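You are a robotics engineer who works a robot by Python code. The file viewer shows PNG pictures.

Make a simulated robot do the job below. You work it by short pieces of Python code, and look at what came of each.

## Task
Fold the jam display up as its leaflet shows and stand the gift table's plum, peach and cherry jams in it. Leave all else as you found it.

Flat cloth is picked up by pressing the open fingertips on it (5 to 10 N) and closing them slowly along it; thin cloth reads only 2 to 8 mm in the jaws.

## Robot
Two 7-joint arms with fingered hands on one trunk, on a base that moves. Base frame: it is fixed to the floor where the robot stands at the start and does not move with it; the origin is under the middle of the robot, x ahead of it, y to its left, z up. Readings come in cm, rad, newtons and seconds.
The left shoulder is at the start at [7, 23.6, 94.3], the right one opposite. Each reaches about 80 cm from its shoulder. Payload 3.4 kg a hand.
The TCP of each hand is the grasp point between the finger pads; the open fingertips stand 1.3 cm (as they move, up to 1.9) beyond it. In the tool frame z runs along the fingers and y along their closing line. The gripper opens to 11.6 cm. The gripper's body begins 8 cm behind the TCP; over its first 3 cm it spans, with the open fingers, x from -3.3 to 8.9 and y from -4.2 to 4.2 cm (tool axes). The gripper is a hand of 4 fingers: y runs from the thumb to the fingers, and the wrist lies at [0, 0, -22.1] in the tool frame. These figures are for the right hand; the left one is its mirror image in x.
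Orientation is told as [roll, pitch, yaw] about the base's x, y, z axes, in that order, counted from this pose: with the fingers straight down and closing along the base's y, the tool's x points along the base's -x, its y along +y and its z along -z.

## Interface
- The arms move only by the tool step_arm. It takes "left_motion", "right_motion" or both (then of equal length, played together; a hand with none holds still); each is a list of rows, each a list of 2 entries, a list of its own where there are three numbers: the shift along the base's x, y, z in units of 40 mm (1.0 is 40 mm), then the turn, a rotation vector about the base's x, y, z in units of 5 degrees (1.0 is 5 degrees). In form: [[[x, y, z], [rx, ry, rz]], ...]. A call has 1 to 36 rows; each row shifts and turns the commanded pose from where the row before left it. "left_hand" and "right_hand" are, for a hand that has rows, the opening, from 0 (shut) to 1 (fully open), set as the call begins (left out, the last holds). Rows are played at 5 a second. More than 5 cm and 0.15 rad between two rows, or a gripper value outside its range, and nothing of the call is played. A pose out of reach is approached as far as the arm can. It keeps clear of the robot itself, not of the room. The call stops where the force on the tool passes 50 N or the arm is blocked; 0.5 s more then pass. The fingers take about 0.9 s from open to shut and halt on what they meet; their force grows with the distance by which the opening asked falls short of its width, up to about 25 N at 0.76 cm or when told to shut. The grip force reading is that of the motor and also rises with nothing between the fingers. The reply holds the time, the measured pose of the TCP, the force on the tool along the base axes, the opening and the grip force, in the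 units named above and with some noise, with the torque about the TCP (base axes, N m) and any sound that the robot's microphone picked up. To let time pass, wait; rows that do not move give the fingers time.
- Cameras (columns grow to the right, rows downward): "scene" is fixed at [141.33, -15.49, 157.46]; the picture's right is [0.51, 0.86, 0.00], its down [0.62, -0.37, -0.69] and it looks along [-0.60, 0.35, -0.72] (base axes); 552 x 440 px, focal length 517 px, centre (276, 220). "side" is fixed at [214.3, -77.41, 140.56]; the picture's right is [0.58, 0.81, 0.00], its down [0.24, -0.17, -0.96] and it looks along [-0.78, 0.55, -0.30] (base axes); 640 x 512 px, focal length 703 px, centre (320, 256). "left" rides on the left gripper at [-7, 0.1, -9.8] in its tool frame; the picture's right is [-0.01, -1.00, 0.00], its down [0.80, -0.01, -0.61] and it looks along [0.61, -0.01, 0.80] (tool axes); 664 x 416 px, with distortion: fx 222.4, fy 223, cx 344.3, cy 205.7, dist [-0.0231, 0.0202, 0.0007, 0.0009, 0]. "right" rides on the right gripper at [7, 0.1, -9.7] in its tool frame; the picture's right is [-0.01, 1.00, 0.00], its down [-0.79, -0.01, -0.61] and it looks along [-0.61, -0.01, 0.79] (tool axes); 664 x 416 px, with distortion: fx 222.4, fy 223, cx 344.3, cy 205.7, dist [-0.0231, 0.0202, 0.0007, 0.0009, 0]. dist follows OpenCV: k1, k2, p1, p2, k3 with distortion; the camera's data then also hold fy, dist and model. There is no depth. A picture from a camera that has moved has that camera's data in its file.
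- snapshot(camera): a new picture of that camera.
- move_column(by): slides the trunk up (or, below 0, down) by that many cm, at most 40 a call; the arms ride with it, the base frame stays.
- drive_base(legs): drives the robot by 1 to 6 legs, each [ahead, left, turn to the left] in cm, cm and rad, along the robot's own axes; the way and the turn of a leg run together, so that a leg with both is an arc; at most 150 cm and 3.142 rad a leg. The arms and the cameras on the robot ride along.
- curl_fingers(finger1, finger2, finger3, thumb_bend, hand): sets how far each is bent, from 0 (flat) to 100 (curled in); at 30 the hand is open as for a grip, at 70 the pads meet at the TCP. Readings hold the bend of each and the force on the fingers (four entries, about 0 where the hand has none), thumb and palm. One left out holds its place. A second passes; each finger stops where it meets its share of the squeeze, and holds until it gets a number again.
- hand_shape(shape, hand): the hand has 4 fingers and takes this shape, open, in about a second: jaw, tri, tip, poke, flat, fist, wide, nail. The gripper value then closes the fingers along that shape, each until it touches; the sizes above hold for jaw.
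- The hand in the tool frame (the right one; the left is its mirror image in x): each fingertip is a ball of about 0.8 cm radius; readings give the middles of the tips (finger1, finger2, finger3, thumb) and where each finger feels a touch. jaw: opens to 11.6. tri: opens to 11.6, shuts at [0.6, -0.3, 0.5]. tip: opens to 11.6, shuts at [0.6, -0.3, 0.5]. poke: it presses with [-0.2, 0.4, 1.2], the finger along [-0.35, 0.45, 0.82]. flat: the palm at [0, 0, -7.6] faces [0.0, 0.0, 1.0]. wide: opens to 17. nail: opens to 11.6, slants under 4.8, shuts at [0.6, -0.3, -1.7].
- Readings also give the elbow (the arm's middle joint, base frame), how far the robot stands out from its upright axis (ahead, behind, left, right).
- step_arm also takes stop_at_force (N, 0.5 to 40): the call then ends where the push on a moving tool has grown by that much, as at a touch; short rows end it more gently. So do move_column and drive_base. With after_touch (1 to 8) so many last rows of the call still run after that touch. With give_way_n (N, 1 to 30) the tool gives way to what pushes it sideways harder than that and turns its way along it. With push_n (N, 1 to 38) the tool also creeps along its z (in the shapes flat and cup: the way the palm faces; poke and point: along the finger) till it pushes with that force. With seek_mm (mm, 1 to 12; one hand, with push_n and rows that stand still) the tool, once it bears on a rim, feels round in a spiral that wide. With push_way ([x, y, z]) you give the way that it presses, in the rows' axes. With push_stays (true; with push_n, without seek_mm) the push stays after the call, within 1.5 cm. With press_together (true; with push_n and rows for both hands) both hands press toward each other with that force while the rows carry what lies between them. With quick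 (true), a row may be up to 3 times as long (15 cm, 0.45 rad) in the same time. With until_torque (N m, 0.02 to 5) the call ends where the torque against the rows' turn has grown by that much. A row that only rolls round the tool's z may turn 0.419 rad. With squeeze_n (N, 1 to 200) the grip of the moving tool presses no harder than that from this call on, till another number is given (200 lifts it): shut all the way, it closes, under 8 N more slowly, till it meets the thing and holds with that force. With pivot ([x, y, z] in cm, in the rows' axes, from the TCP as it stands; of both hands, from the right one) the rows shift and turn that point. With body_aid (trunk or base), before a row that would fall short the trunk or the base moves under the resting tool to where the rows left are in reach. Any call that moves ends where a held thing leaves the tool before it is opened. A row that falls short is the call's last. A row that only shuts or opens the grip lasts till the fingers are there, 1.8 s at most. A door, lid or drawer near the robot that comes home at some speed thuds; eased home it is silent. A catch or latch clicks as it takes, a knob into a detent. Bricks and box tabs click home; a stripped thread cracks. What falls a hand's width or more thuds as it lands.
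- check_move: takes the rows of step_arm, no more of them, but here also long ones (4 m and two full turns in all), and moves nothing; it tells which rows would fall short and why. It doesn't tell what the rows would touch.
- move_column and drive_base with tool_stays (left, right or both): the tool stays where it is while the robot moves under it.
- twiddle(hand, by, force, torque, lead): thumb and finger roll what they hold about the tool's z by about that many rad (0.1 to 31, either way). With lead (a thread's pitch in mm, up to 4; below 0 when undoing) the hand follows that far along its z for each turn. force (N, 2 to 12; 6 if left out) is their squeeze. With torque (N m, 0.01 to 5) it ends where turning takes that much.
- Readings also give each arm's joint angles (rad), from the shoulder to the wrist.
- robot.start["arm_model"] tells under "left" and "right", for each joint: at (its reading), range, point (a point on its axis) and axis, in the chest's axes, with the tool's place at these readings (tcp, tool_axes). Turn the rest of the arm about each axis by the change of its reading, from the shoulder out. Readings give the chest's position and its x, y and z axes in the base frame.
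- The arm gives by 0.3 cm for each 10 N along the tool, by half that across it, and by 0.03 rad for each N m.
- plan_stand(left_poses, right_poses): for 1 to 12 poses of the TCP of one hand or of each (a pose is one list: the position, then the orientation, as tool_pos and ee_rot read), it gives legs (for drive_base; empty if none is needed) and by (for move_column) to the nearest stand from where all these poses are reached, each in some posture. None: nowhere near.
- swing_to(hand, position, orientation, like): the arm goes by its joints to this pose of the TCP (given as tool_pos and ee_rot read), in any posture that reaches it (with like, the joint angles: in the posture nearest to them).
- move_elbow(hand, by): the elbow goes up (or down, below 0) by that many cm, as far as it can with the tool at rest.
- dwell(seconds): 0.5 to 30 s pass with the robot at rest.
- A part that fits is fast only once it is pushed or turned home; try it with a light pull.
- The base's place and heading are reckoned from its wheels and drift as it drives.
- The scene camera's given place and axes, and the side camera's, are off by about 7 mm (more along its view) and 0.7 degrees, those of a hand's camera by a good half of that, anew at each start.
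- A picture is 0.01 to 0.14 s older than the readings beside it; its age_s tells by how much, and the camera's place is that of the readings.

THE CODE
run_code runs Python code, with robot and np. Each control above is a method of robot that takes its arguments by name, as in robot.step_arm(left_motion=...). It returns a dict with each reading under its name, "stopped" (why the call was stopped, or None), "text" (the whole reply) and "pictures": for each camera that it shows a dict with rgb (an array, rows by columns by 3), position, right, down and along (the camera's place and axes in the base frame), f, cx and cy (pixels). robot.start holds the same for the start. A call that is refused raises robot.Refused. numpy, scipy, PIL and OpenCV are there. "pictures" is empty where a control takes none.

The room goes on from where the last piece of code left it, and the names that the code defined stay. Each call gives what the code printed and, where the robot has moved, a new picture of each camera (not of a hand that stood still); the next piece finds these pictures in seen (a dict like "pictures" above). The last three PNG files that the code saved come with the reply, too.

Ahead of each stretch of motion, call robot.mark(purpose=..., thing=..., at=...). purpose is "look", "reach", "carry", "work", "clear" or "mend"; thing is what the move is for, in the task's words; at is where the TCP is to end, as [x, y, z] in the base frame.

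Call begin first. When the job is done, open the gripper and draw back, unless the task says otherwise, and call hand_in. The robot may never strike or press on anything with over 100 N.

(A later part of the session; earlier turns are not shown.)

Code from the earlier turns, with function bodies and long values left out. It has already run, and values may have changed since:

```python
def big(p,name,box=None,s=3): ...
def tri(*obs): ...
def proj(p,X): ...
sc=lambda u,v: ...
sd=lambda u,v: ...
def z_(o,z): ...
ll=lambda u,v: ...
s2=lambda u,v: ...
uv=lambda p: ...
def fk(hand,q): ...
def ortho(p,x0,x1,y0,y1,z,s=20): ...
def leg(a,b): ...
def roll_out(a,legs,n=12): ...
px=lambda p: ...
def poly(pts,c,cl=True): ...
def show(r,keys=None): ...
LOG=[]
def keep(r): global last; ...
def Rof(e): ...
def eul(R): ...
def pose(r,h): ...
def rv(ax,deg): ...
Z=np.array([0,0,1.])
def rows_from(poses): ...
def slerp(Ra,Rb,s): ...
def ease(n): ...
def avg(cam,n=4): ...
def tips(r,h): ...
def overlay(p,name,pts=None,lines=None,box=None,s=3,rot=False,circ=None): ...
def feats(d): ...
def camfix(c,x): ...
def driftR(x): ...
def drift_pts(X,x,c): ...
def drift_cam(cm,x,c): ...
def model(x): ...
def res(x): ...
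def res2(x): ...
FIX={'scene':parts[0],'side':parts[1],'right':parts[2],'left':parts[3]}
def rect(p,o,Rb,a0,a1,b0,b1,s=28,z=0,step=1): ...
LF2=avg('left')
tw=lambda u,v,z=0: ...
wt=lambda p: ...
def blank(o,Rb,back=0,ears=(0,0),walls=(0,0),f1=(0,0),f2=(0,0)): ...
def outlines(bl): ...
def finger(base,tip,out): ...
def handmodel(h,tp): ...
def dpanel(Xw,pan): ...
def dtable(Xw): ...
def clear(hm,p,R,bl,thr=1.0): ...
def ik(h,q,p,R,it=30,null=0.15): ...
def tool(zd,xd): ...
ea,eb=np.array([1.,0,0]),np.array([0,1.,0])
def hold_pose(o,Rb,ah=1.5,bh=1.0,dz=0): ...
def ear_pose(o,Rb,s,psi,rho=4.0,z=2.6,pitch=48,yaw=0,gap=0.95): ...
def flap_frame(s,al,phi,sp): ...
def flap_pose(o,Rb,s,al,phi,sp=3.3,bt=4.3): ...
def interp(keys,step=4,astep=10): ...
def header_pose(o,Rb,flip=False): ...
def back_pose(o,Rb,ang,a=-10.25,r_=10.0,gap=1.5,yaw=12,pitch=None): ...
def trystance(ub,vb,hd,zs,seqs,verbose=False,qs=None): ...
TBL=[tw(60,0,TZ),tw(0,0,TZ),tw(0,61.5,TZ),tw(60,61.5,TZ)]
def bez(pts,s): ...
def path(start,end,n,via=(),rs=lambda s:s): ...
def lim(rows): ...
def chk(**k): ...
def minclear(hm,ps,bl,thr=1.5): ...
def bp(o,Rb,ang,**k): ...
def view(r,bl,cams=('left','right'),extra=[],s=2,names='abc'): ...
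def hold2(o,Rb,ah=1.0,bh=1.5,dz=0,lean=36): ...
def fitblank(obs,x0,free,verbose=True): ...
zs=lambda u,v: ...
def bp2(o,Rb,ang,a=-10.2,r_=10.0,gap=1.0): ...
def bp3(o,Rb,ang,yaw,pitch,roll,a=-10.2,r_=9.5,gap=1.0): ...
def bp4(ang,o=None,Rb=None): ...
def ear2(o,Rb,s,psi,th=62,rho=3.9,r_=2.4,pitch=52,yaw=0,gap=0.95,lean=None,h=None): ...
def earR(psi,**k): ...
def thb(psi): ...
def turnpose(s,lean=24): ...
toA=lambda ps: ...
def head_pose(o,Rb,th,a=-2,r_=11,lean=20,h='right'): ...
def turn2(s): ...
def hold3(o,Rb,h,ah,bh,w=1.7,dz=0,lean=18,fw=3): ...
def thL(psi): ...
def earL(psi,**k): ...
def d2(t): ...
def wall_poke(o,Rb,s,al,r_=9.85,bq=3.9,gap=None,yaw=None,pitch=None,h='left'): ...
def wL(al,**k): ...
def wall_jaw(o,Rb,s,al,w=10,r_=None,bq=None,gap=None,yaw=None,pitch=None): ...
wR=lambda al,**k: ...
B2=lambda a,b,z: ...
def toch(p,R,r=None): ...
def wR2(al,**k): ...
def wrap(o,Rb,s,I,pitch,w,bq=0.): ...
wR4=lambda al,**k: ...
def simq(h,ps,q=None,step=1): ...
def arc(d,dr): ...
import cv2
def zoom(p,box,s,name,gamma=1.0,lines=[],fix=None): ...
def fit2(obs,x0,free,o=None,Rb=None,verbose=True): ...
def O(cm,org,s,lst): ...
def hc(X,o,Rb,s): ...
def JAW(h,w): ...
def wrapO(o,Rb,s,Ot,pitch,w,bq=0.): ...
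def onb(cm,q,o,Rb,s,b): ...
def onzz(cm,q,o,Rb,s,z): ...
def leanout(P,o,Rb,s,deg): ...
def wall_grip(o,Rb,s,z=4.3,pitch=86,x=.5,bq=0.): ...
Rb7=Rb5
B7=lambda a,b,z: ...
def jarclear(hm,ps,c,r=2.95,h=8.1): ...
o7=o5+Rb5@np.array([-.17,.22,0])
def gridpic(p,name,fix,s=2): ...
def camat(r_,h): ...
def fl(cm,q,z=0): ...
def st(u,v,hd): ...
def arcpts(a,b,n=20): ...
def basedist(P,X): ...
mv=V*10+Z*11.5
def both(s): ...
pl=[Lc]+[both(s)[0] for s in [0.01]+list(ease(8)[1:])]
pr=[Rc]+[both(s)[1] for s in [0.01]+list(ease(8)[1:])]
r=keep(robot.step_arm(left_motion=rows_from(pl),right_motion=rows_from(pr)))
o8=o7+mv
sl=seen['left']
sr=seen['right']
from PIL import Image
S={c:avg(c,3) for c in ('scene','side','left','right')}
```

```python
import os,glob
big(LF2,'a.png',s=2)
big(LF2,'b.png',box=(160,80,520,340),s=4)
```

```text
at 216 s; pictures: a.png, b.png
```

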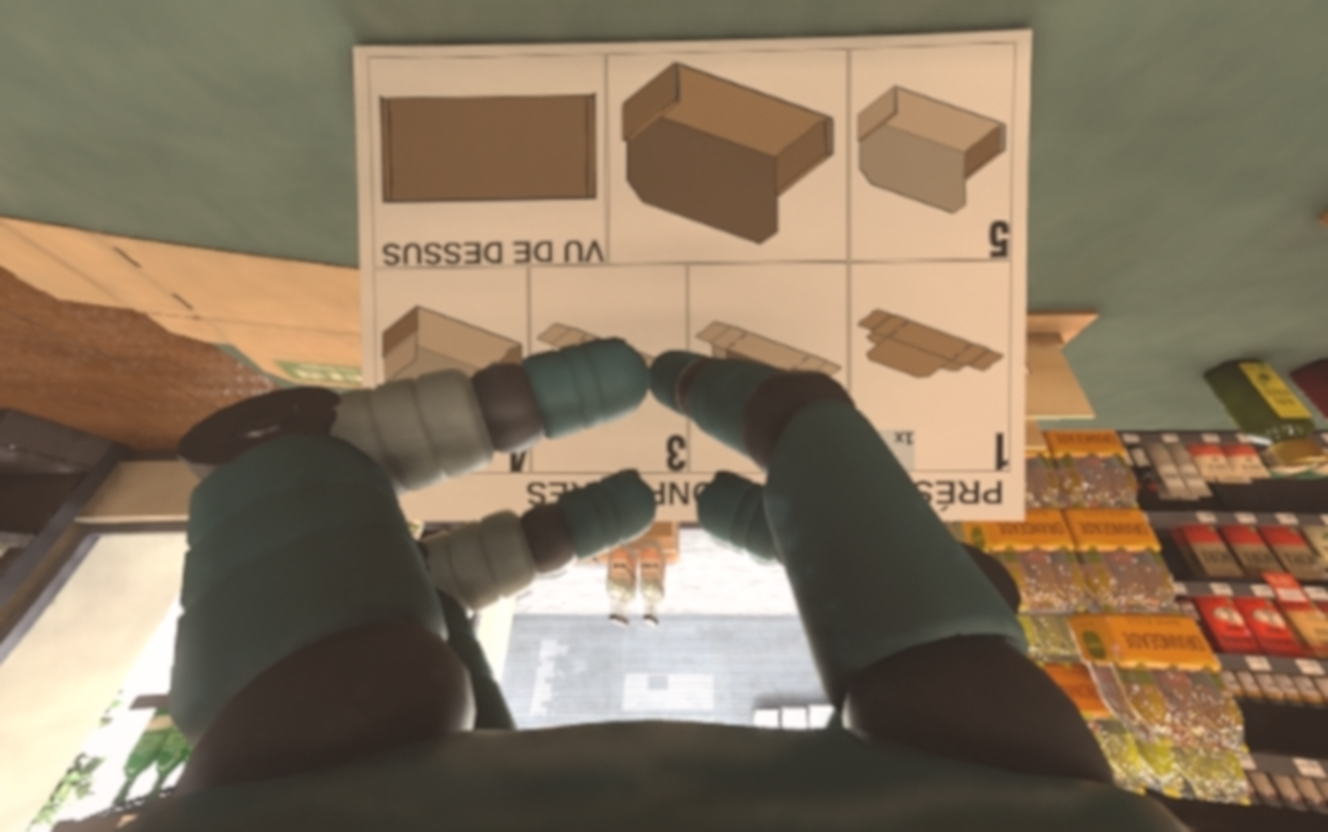

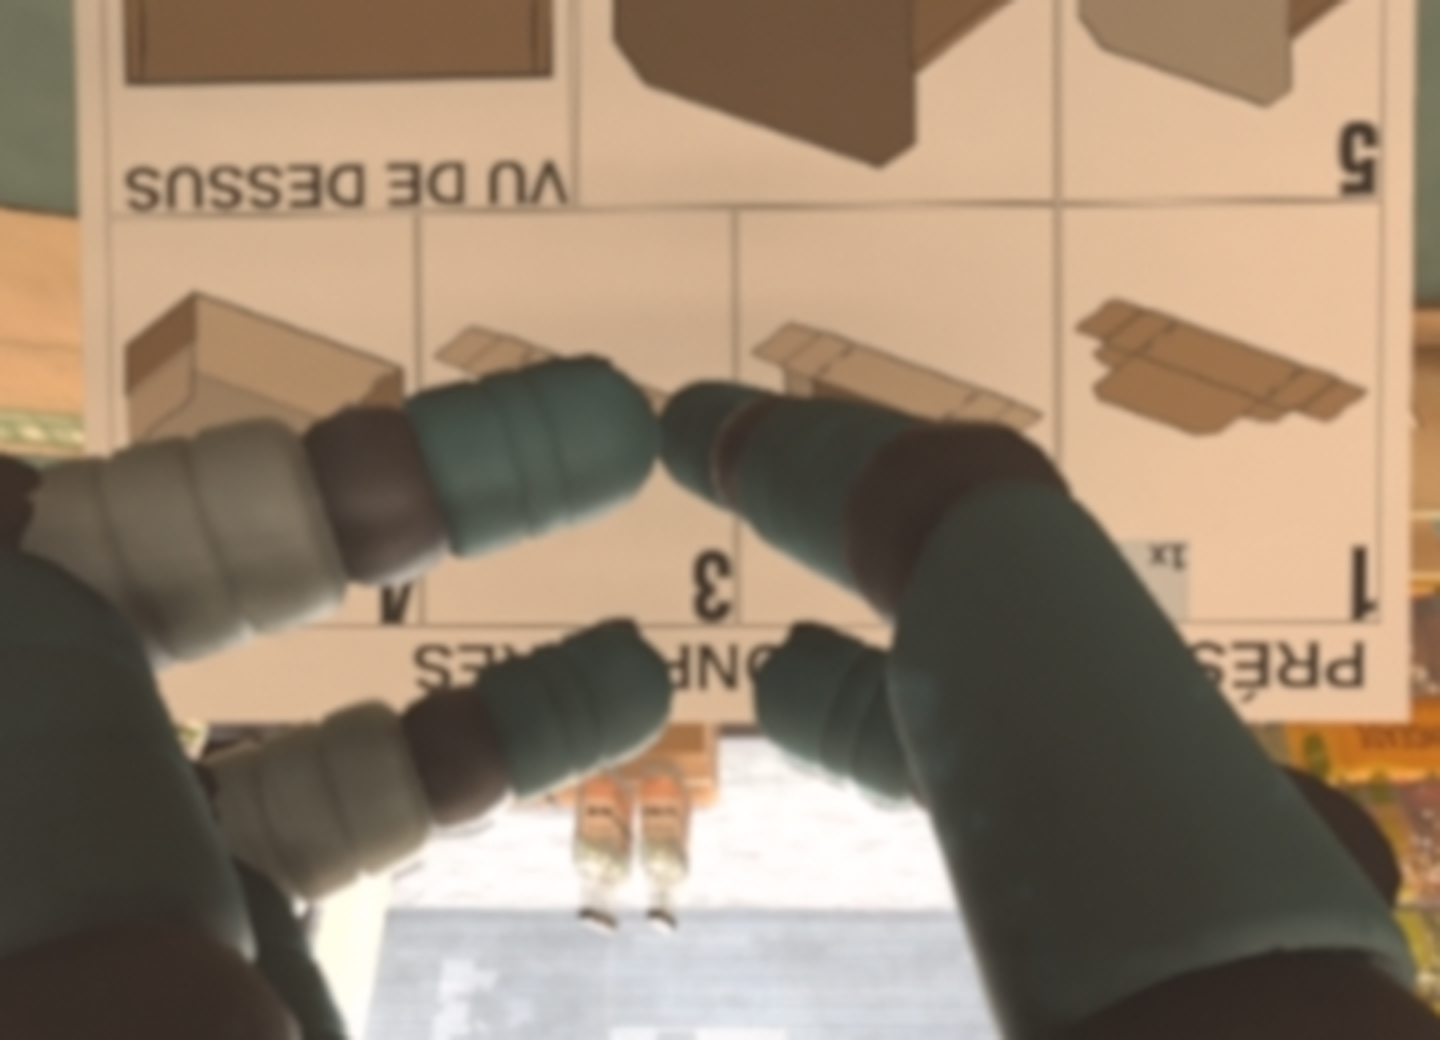

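```python
cur=[float(x) for x in last['robot x, y, heading']]
legc=[tw(4,4),tw(9,4),tw(4,9),tw(9,9),tw(4,30),tw(4,20)]
def trk(ws,n=8):
    a=cur
    for b in ws:
        print('leg',np.round(leg(a,b),2))
        for P in arcpts(a,b,n)[1:]:
            c,s=np.cos(P[2]),np.sin(P[2]); D=np.array([P[0]+c*42.8-s*9.7,P[1]+s*42.8+c*9.7,0])
            col=np.array([P[0]-c*5,P[1]-s*5,0])
            print('   base',np.round(wt([P[0],P[1],0])[:2],0),'hd %.0f'%(np.degrees(P[2])-10.8),'disp',np.round(wt(D)[:2],0),'legclr %.1f'%min(basedist(np.array(P),X) for X in legc))
        a=b
trk([st(-26,-26,40),st(26,-33,86),st(32,-23.5,90)])
print()
trk([st(-30,-12,22),st(-8,-33,58),st(32,-25,90)])
```

```text
leg [-10.8  -61.15   0.7 ]
   base [-38.  25.] hd 6 disp [ 4. 39.] legclr 15.8
   base [-38.  16.] hd 11 disp [ 2. 34.] legclr 14.6
   base [-37.   7.] hd 17 disp [ 1. 29.] legclr 14.3
   base [-36.  -1.] hd 23 disp [ 0. 24.] legclr 14.5
   base [-33. -10.] hd 29 disp [-0. 19.] legclr 15.3
   base [-30. -18.] hd 34 disp [-0. 14.] legclr 16.5
   base [-26. -26.] hd 40 disp [1. 9.] legclr 18.2
leg [ 17.85 -50.87   0.8 ]
   base [-19. -30.] hd 47 disp [3. 8.] legclr 16.2
   base [-12. -32.] hd 53 disp [6. 8.] legclr 14.5
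   base [ -5. -34.] hd 60 disp [9. 8.] legclr 13.2
   base [  3. -35.] hd 66 disp [11.  8.] legclr 12.1
   base [ 11. -35.] hd 73 disp [14.  8.] legclr 11.5
   base [ 18. -35.] hd 79 disp [17.  9.] legclr 11.4
   base [ 26. -33.] hd 86 disp [19. 10.] legclr 11.6
leg [ 9.71 -5.67  0.07]
   base [ 27. -32.] hd 87 disp [20. 12.] legclr 10.5
   base [ 28. -30.] hd 87 disp [20. 13.] legclr 9.3
   base [ 29. -29.] hd 88 disp [21. 14.] legclr 8.2
   base [ 30. -28.] hd 88 disp [21. 15.] legclr 7.1
   base [ 30. -26.] hd 89 disp [22. 17.] legclr 6.1
   base [ 31. -25.] hd 89 disp [22. 18.] legclr 5.2
   base [ 32. -24.] hd 90 disp [22. 19.] legclr 4.3

leg [ -2.36 -46.62   0.38]
   base [-37.  27.] hd 3 disp [ 6. 39.] legclr 15.6
   base [-36.  21.] hd 6 disp [ 5. 35.] legclr 14.4
   base [-36.  14.] hd 9 disp [ 5. 31.] legclr 13.6
   base [-35.   7.] hd 13 disp [ 5. 26.] legclr 13.2
   base [-34.   1.] hd 16 disp [ 5. 22.] legclr 13.0
   base [-32.  -6.] hd 19 disp [ 5. 17.] legclr 13.1
   base [-30. -12.] hd 22 disp [ 6. 13.] legclr 13.4
leg [  3.41 -30.73   0.63]
   base [-28. -16.] hd 27 disp [ 6. 12.] legclr 13.2
   base [-25. -19.] hd 32 disp [ 6. 12.] legclr 13.0
   base [-22. -23.] hd 37 disp [ 6. 11.] legclr 12.9
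   base [-19. -26.] hd 43 disp [ 6. 10.] legclr 13.0
   base [-16. -28.] hd 48 disp [ 6. 10.] legclr 13.1
   base [-12. -31.] hd 53 disp [6. 9.] legclr 13.3
   base [ -8. -33.] hd 58 disp [6. 8.] legclr 13.6
leg [ 18.96 -36.72   0.56]
   base [ -2. -33.] hd 63 disp [9. 9.] legclr 11.8
   base [  4. -33.] hd 67 disp [11. 10.] legclr 10.1
   base [ 10. -32.] hd 72 disp [14. 11.] legclr 8.6
   base [ 15. -31.] hd 76 disp [16. 13.] legclr 7.4
   base [ 21. -30.] hd 81 disp [18. 14.] legclr 6.8
   base [ 27. -27.] hd 85 disp [20. 16.] legclr 5.9
   base [ 32. -25.] hd 90 disp [22. 18.] legclr 5.7
at 216 s; pictures: none, as the robot has not moved
```

```python
trk([st(-27,-19,28),st(33,-25.5,90)],n=10)
hd=np.degrees(cur[2]); fw=rv(Z,hd)@np.array([1,0,0.]); lf=rv(Z,hd)@np.array([0,1,0.])
for dx,dy in [(3,2),(5,2),(5,-1),(7,3)]:
    d=fw*dx+lf*dy-Z*11.5
    rows=[[(d/4/6).tolist(),[0,0,0]]]*6
    print(dx,dy); chk(left_motion=rows,right_motion=rows)
```

```text
leg [ -3.58 -54.2    0.49]
   base [-37.  28.] hd 3 disp [ 5. 40.] legclr 15.7
   base [-37.  22.] hd 6 disp [ 5. 36.] legclr 14.7
   base [-36.  16.] hd 9 disp [ 4. 32.] legclr 13.7
   base [-36.  10.] hd 12 disp [ 4. 29.] legclr 13.2
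   base [-34.   4.] hd 16 disp [ 4. 25.] legclr 13.0
   base [-33.  -2.] hd 19 disp [ 4. 21.] legclr 12.9
   base [-31.  -8.] hd 22 disp [ 5. 17.] legclr 13.1
   base [-29. -13.] hd 25 disp [ 5. 13.] legclr 13.5
   base [-27. -19.] hd 28 disp [ 6. 10.] legclr 14.1
leg [ 26.61 -57.54   1.08]
   base [-21. -23.] hd 35 disp [ 8. 10.] legclr 11.9
   base [-15. -26.] hd 42 disp [11. 10.] legclr 10.0
   base [ -8. -28.] hd 49 disp [13. 10.] legclr 8.4
   base [ -1. -30.] hd 56 disp [15. 11.] legclr 7.1
   base [  6. -31.] hd 62 disp [17. 12.] legclr 6.0
   base [ 13. -31.] hd 69 disp [19. 13.] legclr 5.5
   base [ 20. -30.] hd 76 disp [20. 14.] legclr 5.9
   base [ 26. -28.] hd 83 disp [22. 16.] legclr 5.9
   base [ 33. -25.] hd 90 disp [23. 17.] legclr 6.5
3 2
every row is in reach
left fingertips at the last pose, as now bent (base frame): [[53.9, 33.3, 84.5], [57.6, 34.1, 84.5], [57.2, 35.9, 84.3], [53.5, 35.2, 84.3]]
right fingertips at the last pose, as now bent (base frame): [[58.2, 12.6, 84.7], [61.9, 13.5, 84.8], [62.4, 11.4, 84.8], [58.6, 10.7, 84.8]]
5 2
every row is in reach
left fingertips at the last pose, as now bent (base frame): [[55.8, 33.6, 84.5], [59.6, 34.4, 84.5], [59.2, 36.3, 84.3], [55.5, 35.6, 84.3]]
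right fingertips at the last pose, as now bent (base frame): [[60.2, 13.0, 84.7], [63.9, 13.8, 84.8], [64.3, 11.8, 84.8], [60.6, 11.1, 84.8]]
5 -1
every row is in reach
left fingertips at the last pose, as now bent (base frame): [[56.4, 30.7, 84.5], [60.1, 31.5, 84.5], [59.7, 33.3, 84.3], [56.1, 32.6, 84.3]]
right fingertips at the last pose, as now bent (base frame): [[60.7, 10.1, 84.7], [64.4, 10.9, 84.8], [64.9, 8.8, 84.8], [61.1, 8.1, 84.8]]
7 3
every row is in reach
left fingertips at the last pose, as now bent (base frame): [[57.6, 35.0, 84.5], [61.3, 35.8, 84.5], [60.9, 37.6, 84.3], [57.3, 37.0, 84.3]]
right fingertips at the last pose, as now bent (base frame): [[61.9, 14.4, 84.7], [65.6, 15.2, 84.8], [66.1, 13.2, 84.8], [62.3, 12.4, 84.8]]
at 216 s; pictures: scene, side
```

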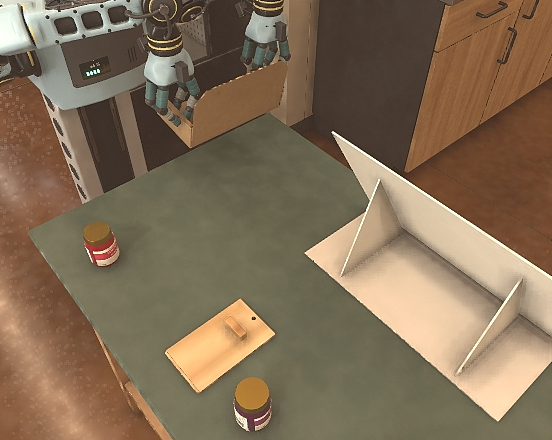

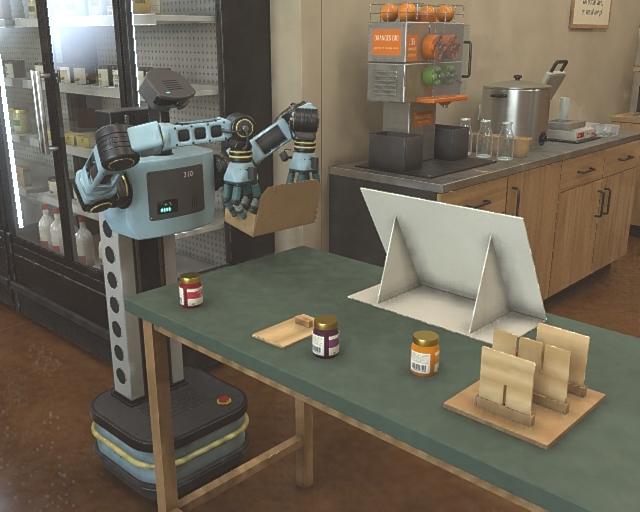

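```python
W1=st(-27,-24,32); F=st(33,-27,90)
trk([W1,F],n=6)
def dispw(P):
    c,s=np.cos(P[2]),np.sin(P[2]); return np.array([P[0]+c*42.8-s*9.7,P[1]+s*42.8+c*9.7,96.4])
robot.mark(purpose='carry',thing='jam display',at=dispw(F).round(1).tolist())
r=keep(robot.drive_base(legs=[leg(cur,W1)])); show(r)
print(r['left_fingertips'],r['right_fingertips'],r['left_finger forces'],r['right_finger forces'])
```

```text
leg [ -6.88 -59.08   0.56]
   base [-37.  22.] hd 6 disp [ 4. 36.] legclr 15.2
   base [-37.  10.] hd 13 disp [ 3. 29.] legclr 14.2
   base [-35.  -2.] hd 19 disp [ 3. 22.] legclr 14.3
   base [-31. -13.] hd 26 disp [ 3. 14.] legclr 15.2
   base [-27. -24.] hd 32 disp [4. 7.] legclr 17.0
leg [ 27.63 -56.31   1.01]
   base [-16. -30.] hd 44 disp [9. 7.] legclr 13.3
   base [ -4. -33.] hd 55 disp [13.  8.] legclr 10.3
   base [  9. -33.] hd 67 disp [17. 10.] legclr 8.2
   base [ 21. -31.] hd 78 disp [20. 13.] legclr 8.1
   base [ 33. -27.] hd 90 disp [23. 16.] legclr 7.9
t 219.1 stopped None
left [52.21 -7.89 96.2 ] rot [   4.2   -0.1 -137.1] F [1.3, -0.5, 0.2] w 0.73 ff 18.3 jaw q [-0.62  2.28  0.99  1.84 -0.93  1.57  2.41] elb [ 20.8   -6.66 115.45]
right [ 67.8  -24.83  96.63] rot [-1.  -0.1 42.6] F [-1.4, 2.2, 0.6] w 0.58 ff 10.0 jaw q [ 2.17  0.29 -1.72  1.51  2.13 -1.66 -0.4 ] elb [ 75.3  -53.99 115.27]
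base [33.85, -51.77, 0.724] chest [34.31, -51.6, 100.22]
[[-1.9, 1.0, 0.37], [1.9, 0.92, 0.35], [1.89, -0.95, 0.43], [-1.79, -1.15, 0.4]] [[1.94, 1.19, 0.55], [-1.83, 1.1, 0.43], [-1.91, -0.99, 0.42], [1.88, -0.96, 0.32]] [17.8, 17.8, 17.6, 0.0, 15.9, 0.1] [11.3, 8.6, 8.2, 0.0, 9.6, 0.0]
at 219 s; pictures: scene, right, left, side
```

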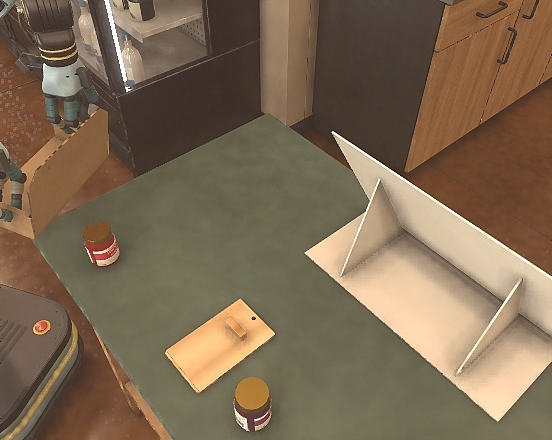

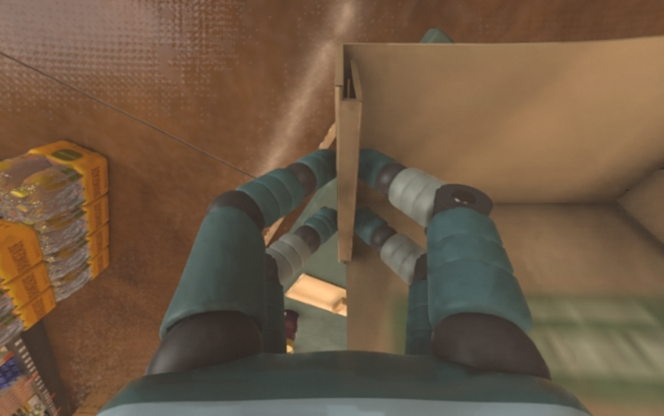

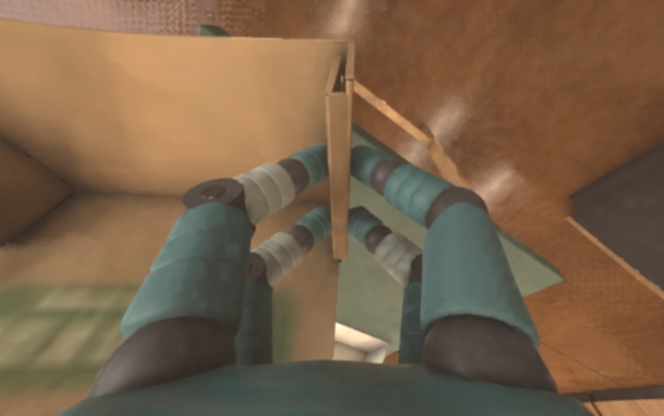

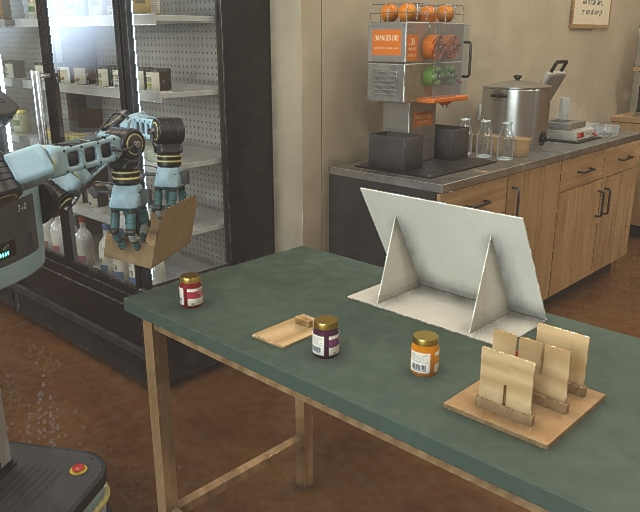

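```python
def drawtips(p,fix,name,box,s,r=None,dx=(0,0,0),extra=[]):
    r=r or last; cm=camfix(p,FIX[fix]); im=overlay(cm,None,None,extra,box=box,s=s)
    im=np.ascontiguousarray(im)
    for h in ('left','right'):
        P,R=pose(r,h)
        for t in list(r[h+'_fingertips'])+[[0,0,-22.1]]:
            X=P+R@np.array(t)+np.array(dx); q=(proj(cm,X)[0]+.5-np.array(box[:2]))*s
            rad=.8*cm['f']/((X-cm['position'])@np.array(cm['along']))*s
            cv2.circle(im,(int(q[0]),int(q[1])),int(rad),(255,255,0),1,cv2.LINE_AA)
    Image.fromarray(im).save(name)
S2={c:avg(c,3) for c in ('scene','side')}
drawtips(S2['scene'],'scene','a.png',(0,20,200,280),4)
drawtips(S2['side'],'side','b.png',(60,100,260,320),5)
for h in ('left','right'):
    d=np.abs(seen[h]['rgb'].astype(float)-S[h]['rgb'].astype(float)).mean(2)
Image.fromarray(np.vstack([np.hstack([S[h]['rgb'][20:290,280:420],seen[h]['rgb'][20:290,280:420]]) for h in ('left','right')])).resize((700,1350),Image.LANCZOS).save('c.png')
```

```text
at 219 s; pictures: a.png, b.png, c.png
```

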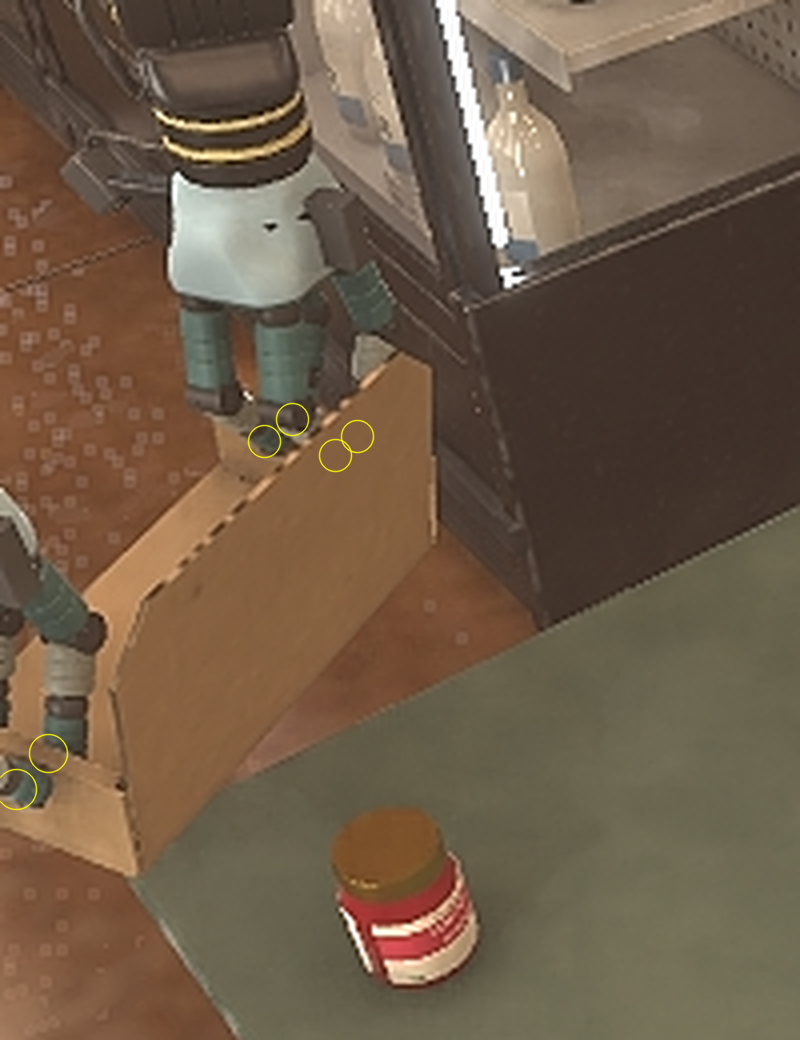

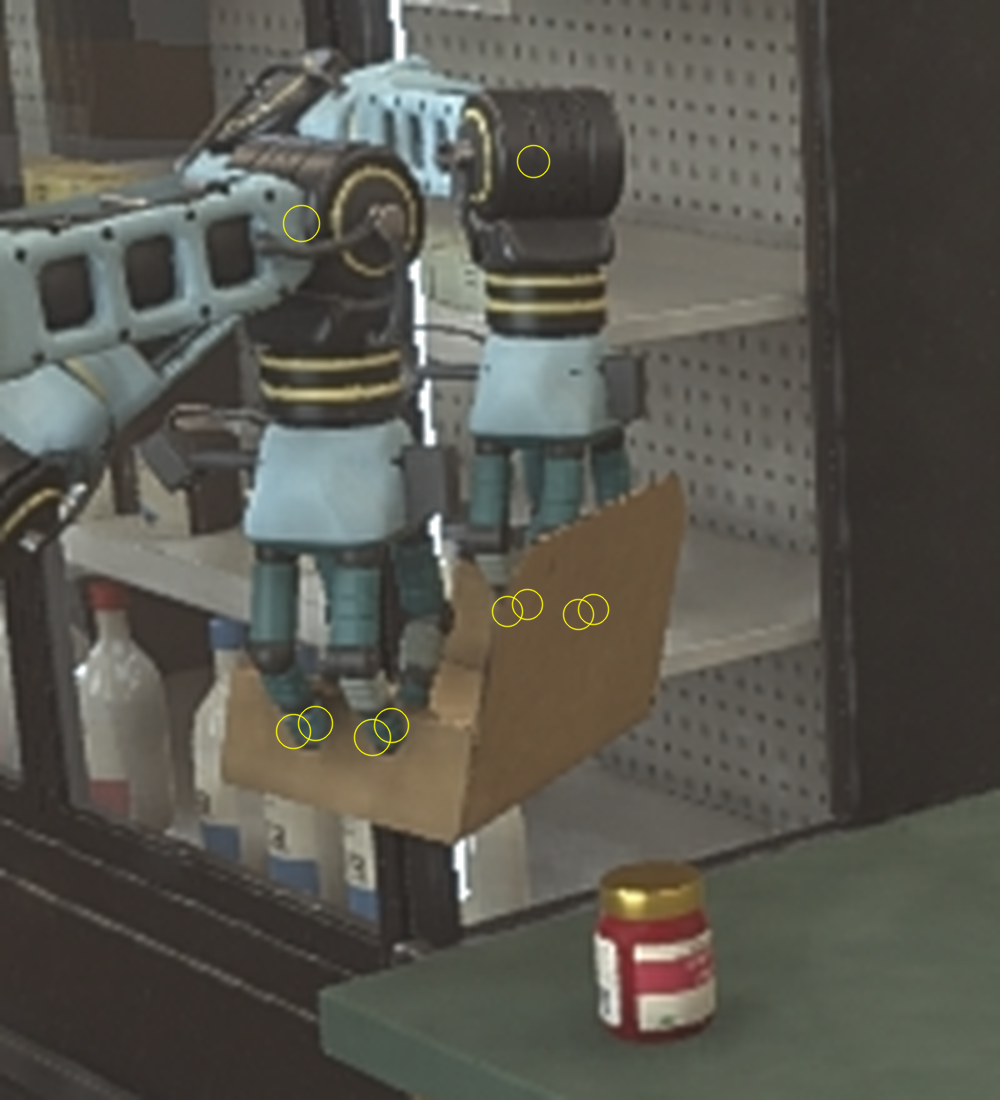

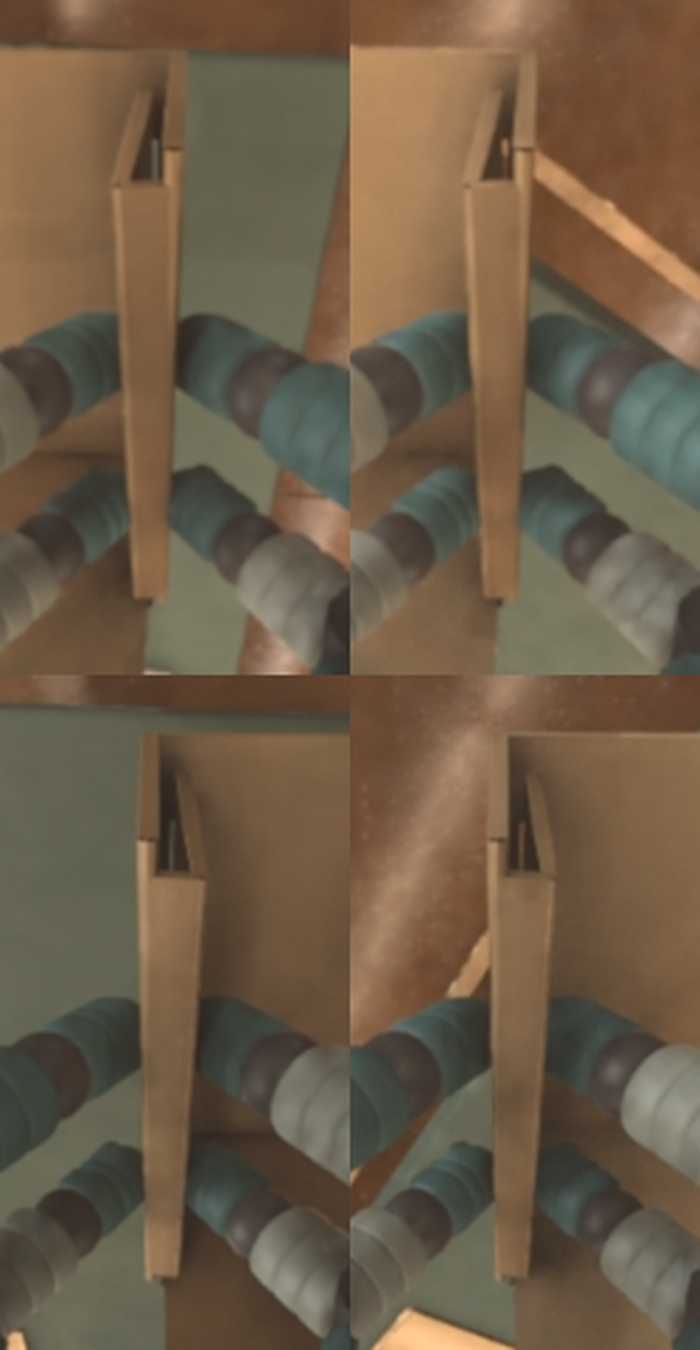

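```python
cur=[float(x) for x in last['robot x, y, heading']]
F=st(33,-27.3,90); trk([F],n=6)
robot.mark(purpose='carry',thing='jam display',at=dispw(F).round(1).tolist())
r=keep(robot.drive_base(legs=[leg(cur,F)])); show(r)
print(r['left_fingertips'],r['right_fingertips'],r['left_finger forces'],r['right_finger forces'])
print(wt([*r['robot x, y, heading'][:2],0]),np.degrees(r['robot x, y, heading'][2])-10.8)
```

```text
leg [ 28.43 -57.52   1.04]
   base [-17. -30.] hd 43 disp [8. 7.] legclr 13.9
   base [ -4. -33.] hd 54 disp [13.  8.] legclr 10.8
   base [  8. -34.] hd 66 disp [17.  9.] legclr 8.6
   base [ 21. -32.] hd 78 disp [20. 12.] legclr 8.4
   base [ 33. -27.] hd 90 disp [23. 16.] legclr 8.2
t 223.0 stopped None
left [65.74 -5.68 96.21] rot [  4.3  -0.1 -78.7] F [2.3, 0.3, -0.7] w 0.73 ff 18.0 jaw q [-0.62  2.28  0.99  1.84 -0.93  1.57  2.41] elb [ 48.14 -31.81 115.19]
right [88.43 -1.21 96.5 ] rot [ -1.   -0.1 100.8] F [-2.1, -0.3, -1.2] w 0.55 ff 9.4 jaw q [ 2.17  0.29 -1.72  1.51  2.13 -1.66 -0.4 ] elb [117.26 -10.62 115.29]
base [93.37, -43.98, 1.743] chest [93.52, -43.81, 100.15]
  | cut short: leg 1
[[-1.9, 1.0, 0.37], [1.9, 0.92, 0.35], [1.89, -0.95, 0.43], [-1.79, -1.15, 0.4]] [[1.94, 1.1, 0.36], [-1.83, 1.1, 0.43], [-1.91, -0.99, 0.42], [1.97, -0.93, 0.44]] [17.7, 17.6, 17.6, 0.0, 15.8, 0.0] [11.9, 8.0, 8.0, 0.0, 9.9, 0.0]
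[ 31.69 -27.21   0.  ] 89.0665436913025
at 223 s; pictures: scene, right, left, side
```

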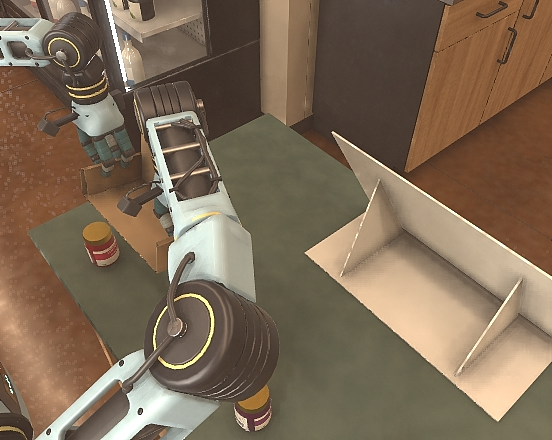

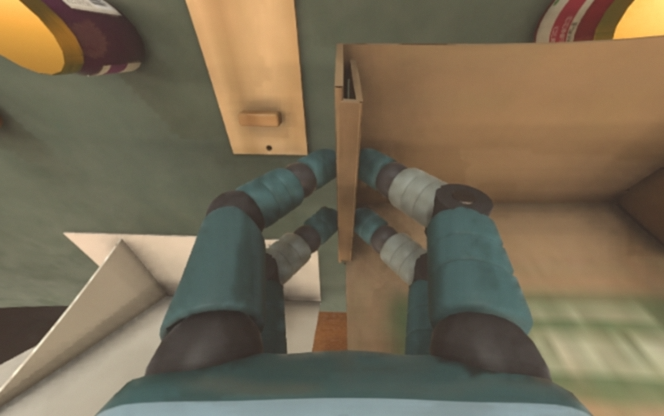

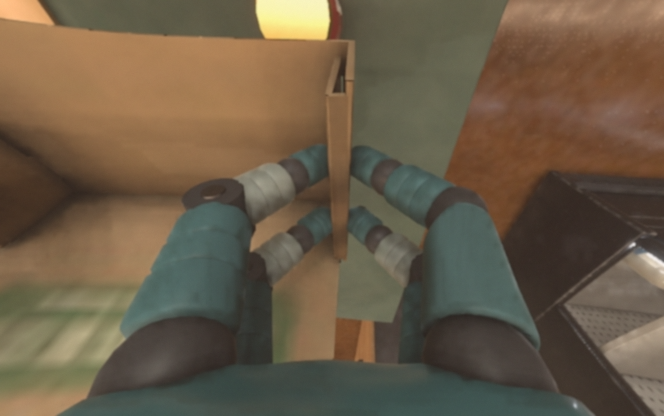

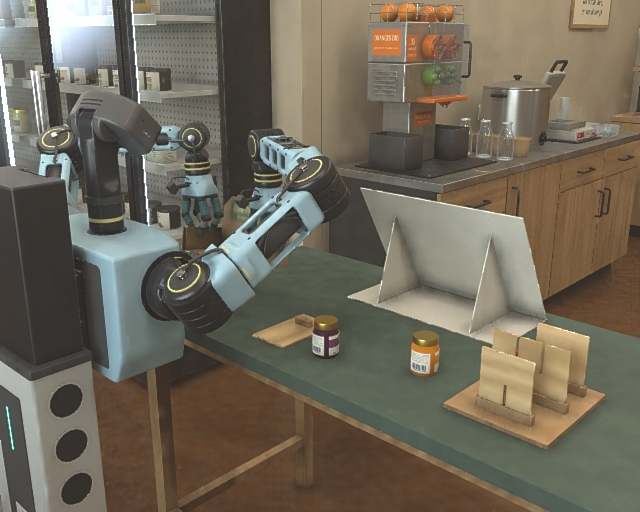

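```python
print(r['text'][:400]); print([l for l in r['text'].split('\n') if 'cut' in l or 'heard' in l or 'bump' in l]); print({k:v for k,v in r.items() if k not in LOG[-2]})
S3={c:avg(c,4) for c in ('scene','side','left','right')}
drawtips(S3['scene'],'scene','a.png',(0,60,260,320),4,extra=[TBL])
drawtips(S3['side'],'side','b.png',(140,100,360,320),5,extra=[TBL])
ims=[overlay(camfix(S3[h],FIX[h]),None,None,[TBL],s=1.6) for h in ('left','right')]
Image.fromarray(np.vstack(ims)).save('c.png')
```

```text
t: 223.0
left_tool_pos: [65.74, -5.68, 96.21]
left_ee_rot: [0.075, -0.001, -1.374]
left_ft_force: [2.3, 0.3, -0.7]
left_torque: [-0.02, -0.01, 0.02]
left_width: 0.73
left_finger_force: 18.0
left_shape: jaw
left_bend: [70.0, 70.0, 69.0, 67.0]
left_finger forces: [17.7, 17.6, 17.6, 0.0, 15.8, 0.0]
left_fingertips: [[-1.9, 1.0, 0.37], [1.9, 0.92, 0.35], [1.89, -0.95, 0.43], [-1.79, -1.15, 0.4]]
left_
['cut short: leg 1']
{'cut short': 'leg 1'}
at 223 s; pictures: a.png, b.png, c.png
```

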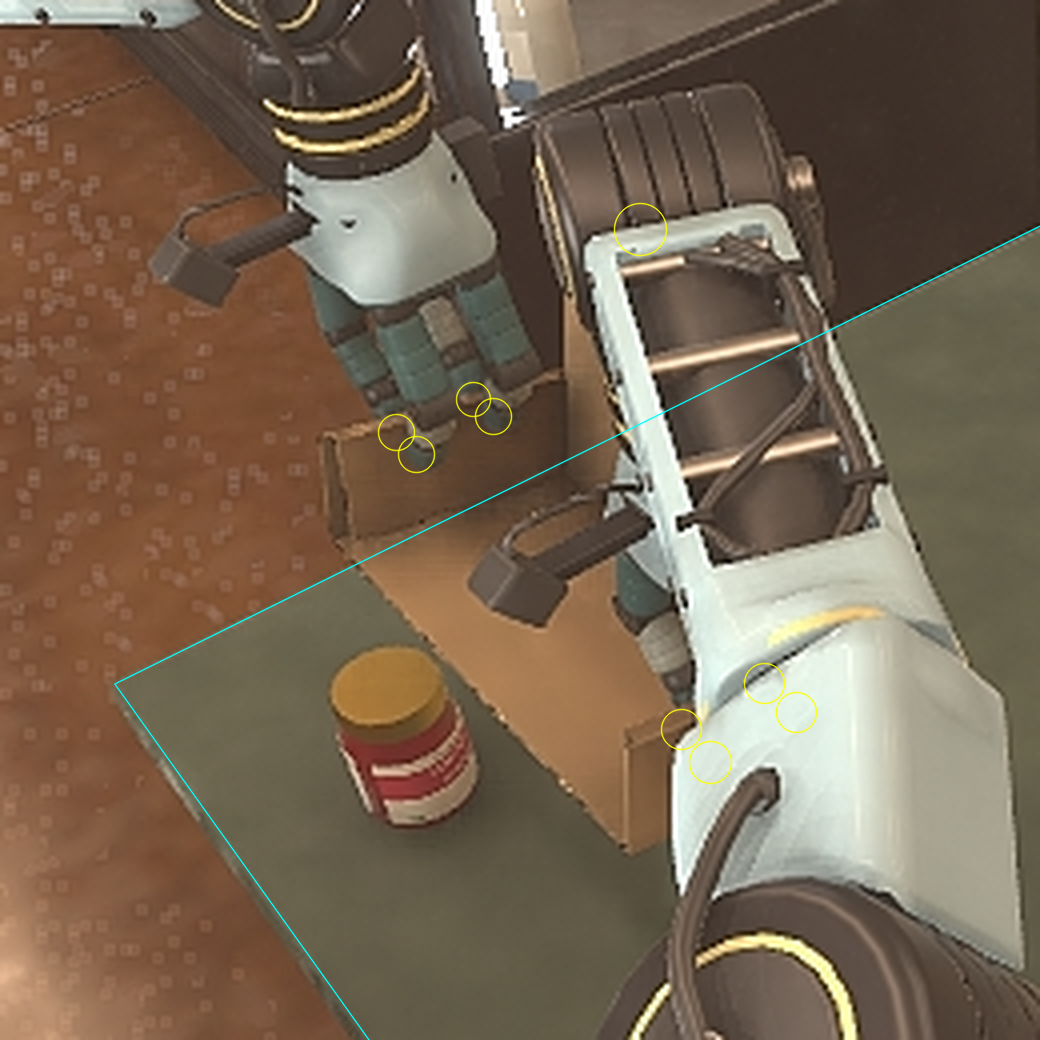

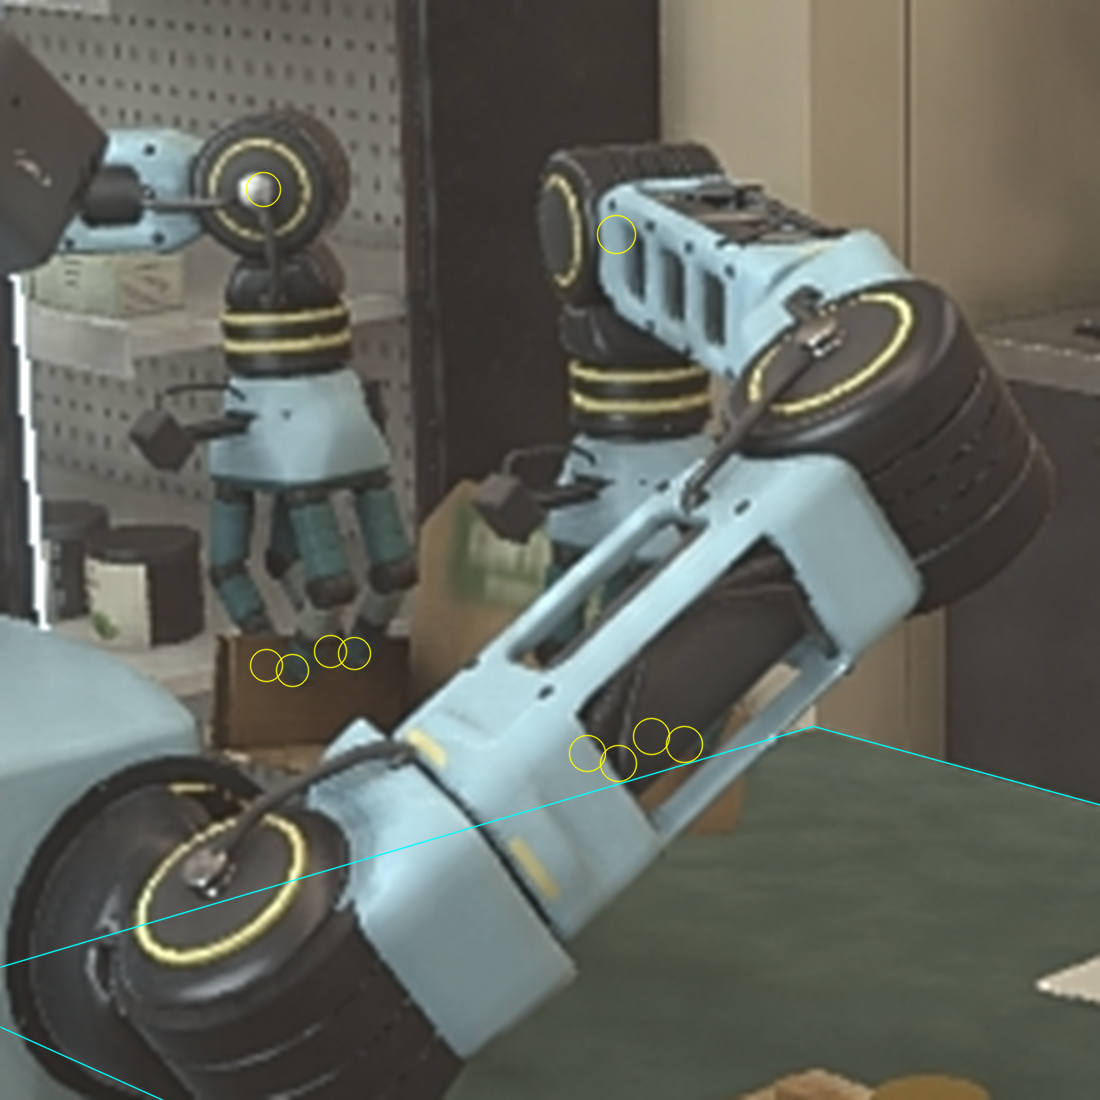

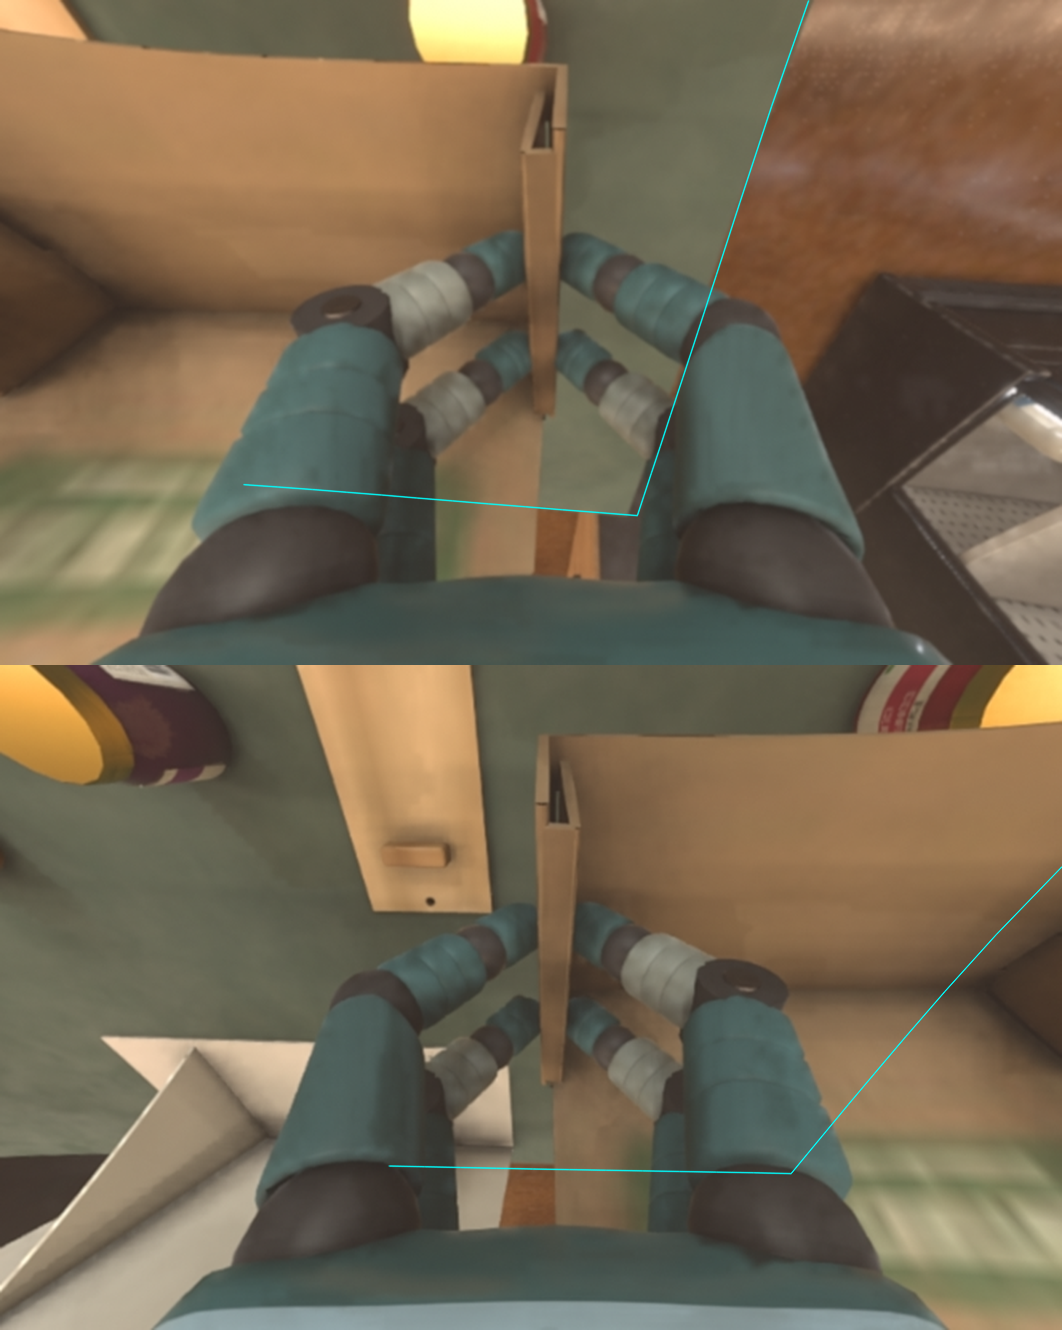

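```python
print(ea,eb)
PL,RL=pose(last,'left'); PR,RR=pose(last,'right')
a_=(PL-PR); a_[2]=0; a_/=np.linalg.norm(a_); 
print(Rb7, np.degrees(np.arctan2(a_[1],a_[0])))
Rb9=rv(Z,np.degrees(np.arctan2(a_[1],a_[0]))); o9=(PL+PR)/2; o9[2]=91.9
def FB(o,R): return blank(o,R,87,(90,90),(90,90),(88,88),(92,92))
cL=camfix(S3['left'],FIX['left']); cR=camfix(S3['right'],FIX['right']); cS=camfix(S3['scene'],FIX['scene'])
overlay(cL,'a.png',None,[],box=(0,10,400,290),s=3.5)
overlay(cR,'b.png',None,[],box=(300,10,664,290),s=3.5)
overlay(cS,'c.png',None,[],box=(70,120,200,290),s=7)
```

```text
[1. 0. 0.] [0. 1. 0.]
[[-0.21 -0.98  0.  ]
 [ 0.98 -0.21  0.  ]
 [ 0.    0.    1.  ]] -168.85526860341324
at 223 s; pictures: a.png, b.png, c.png
```

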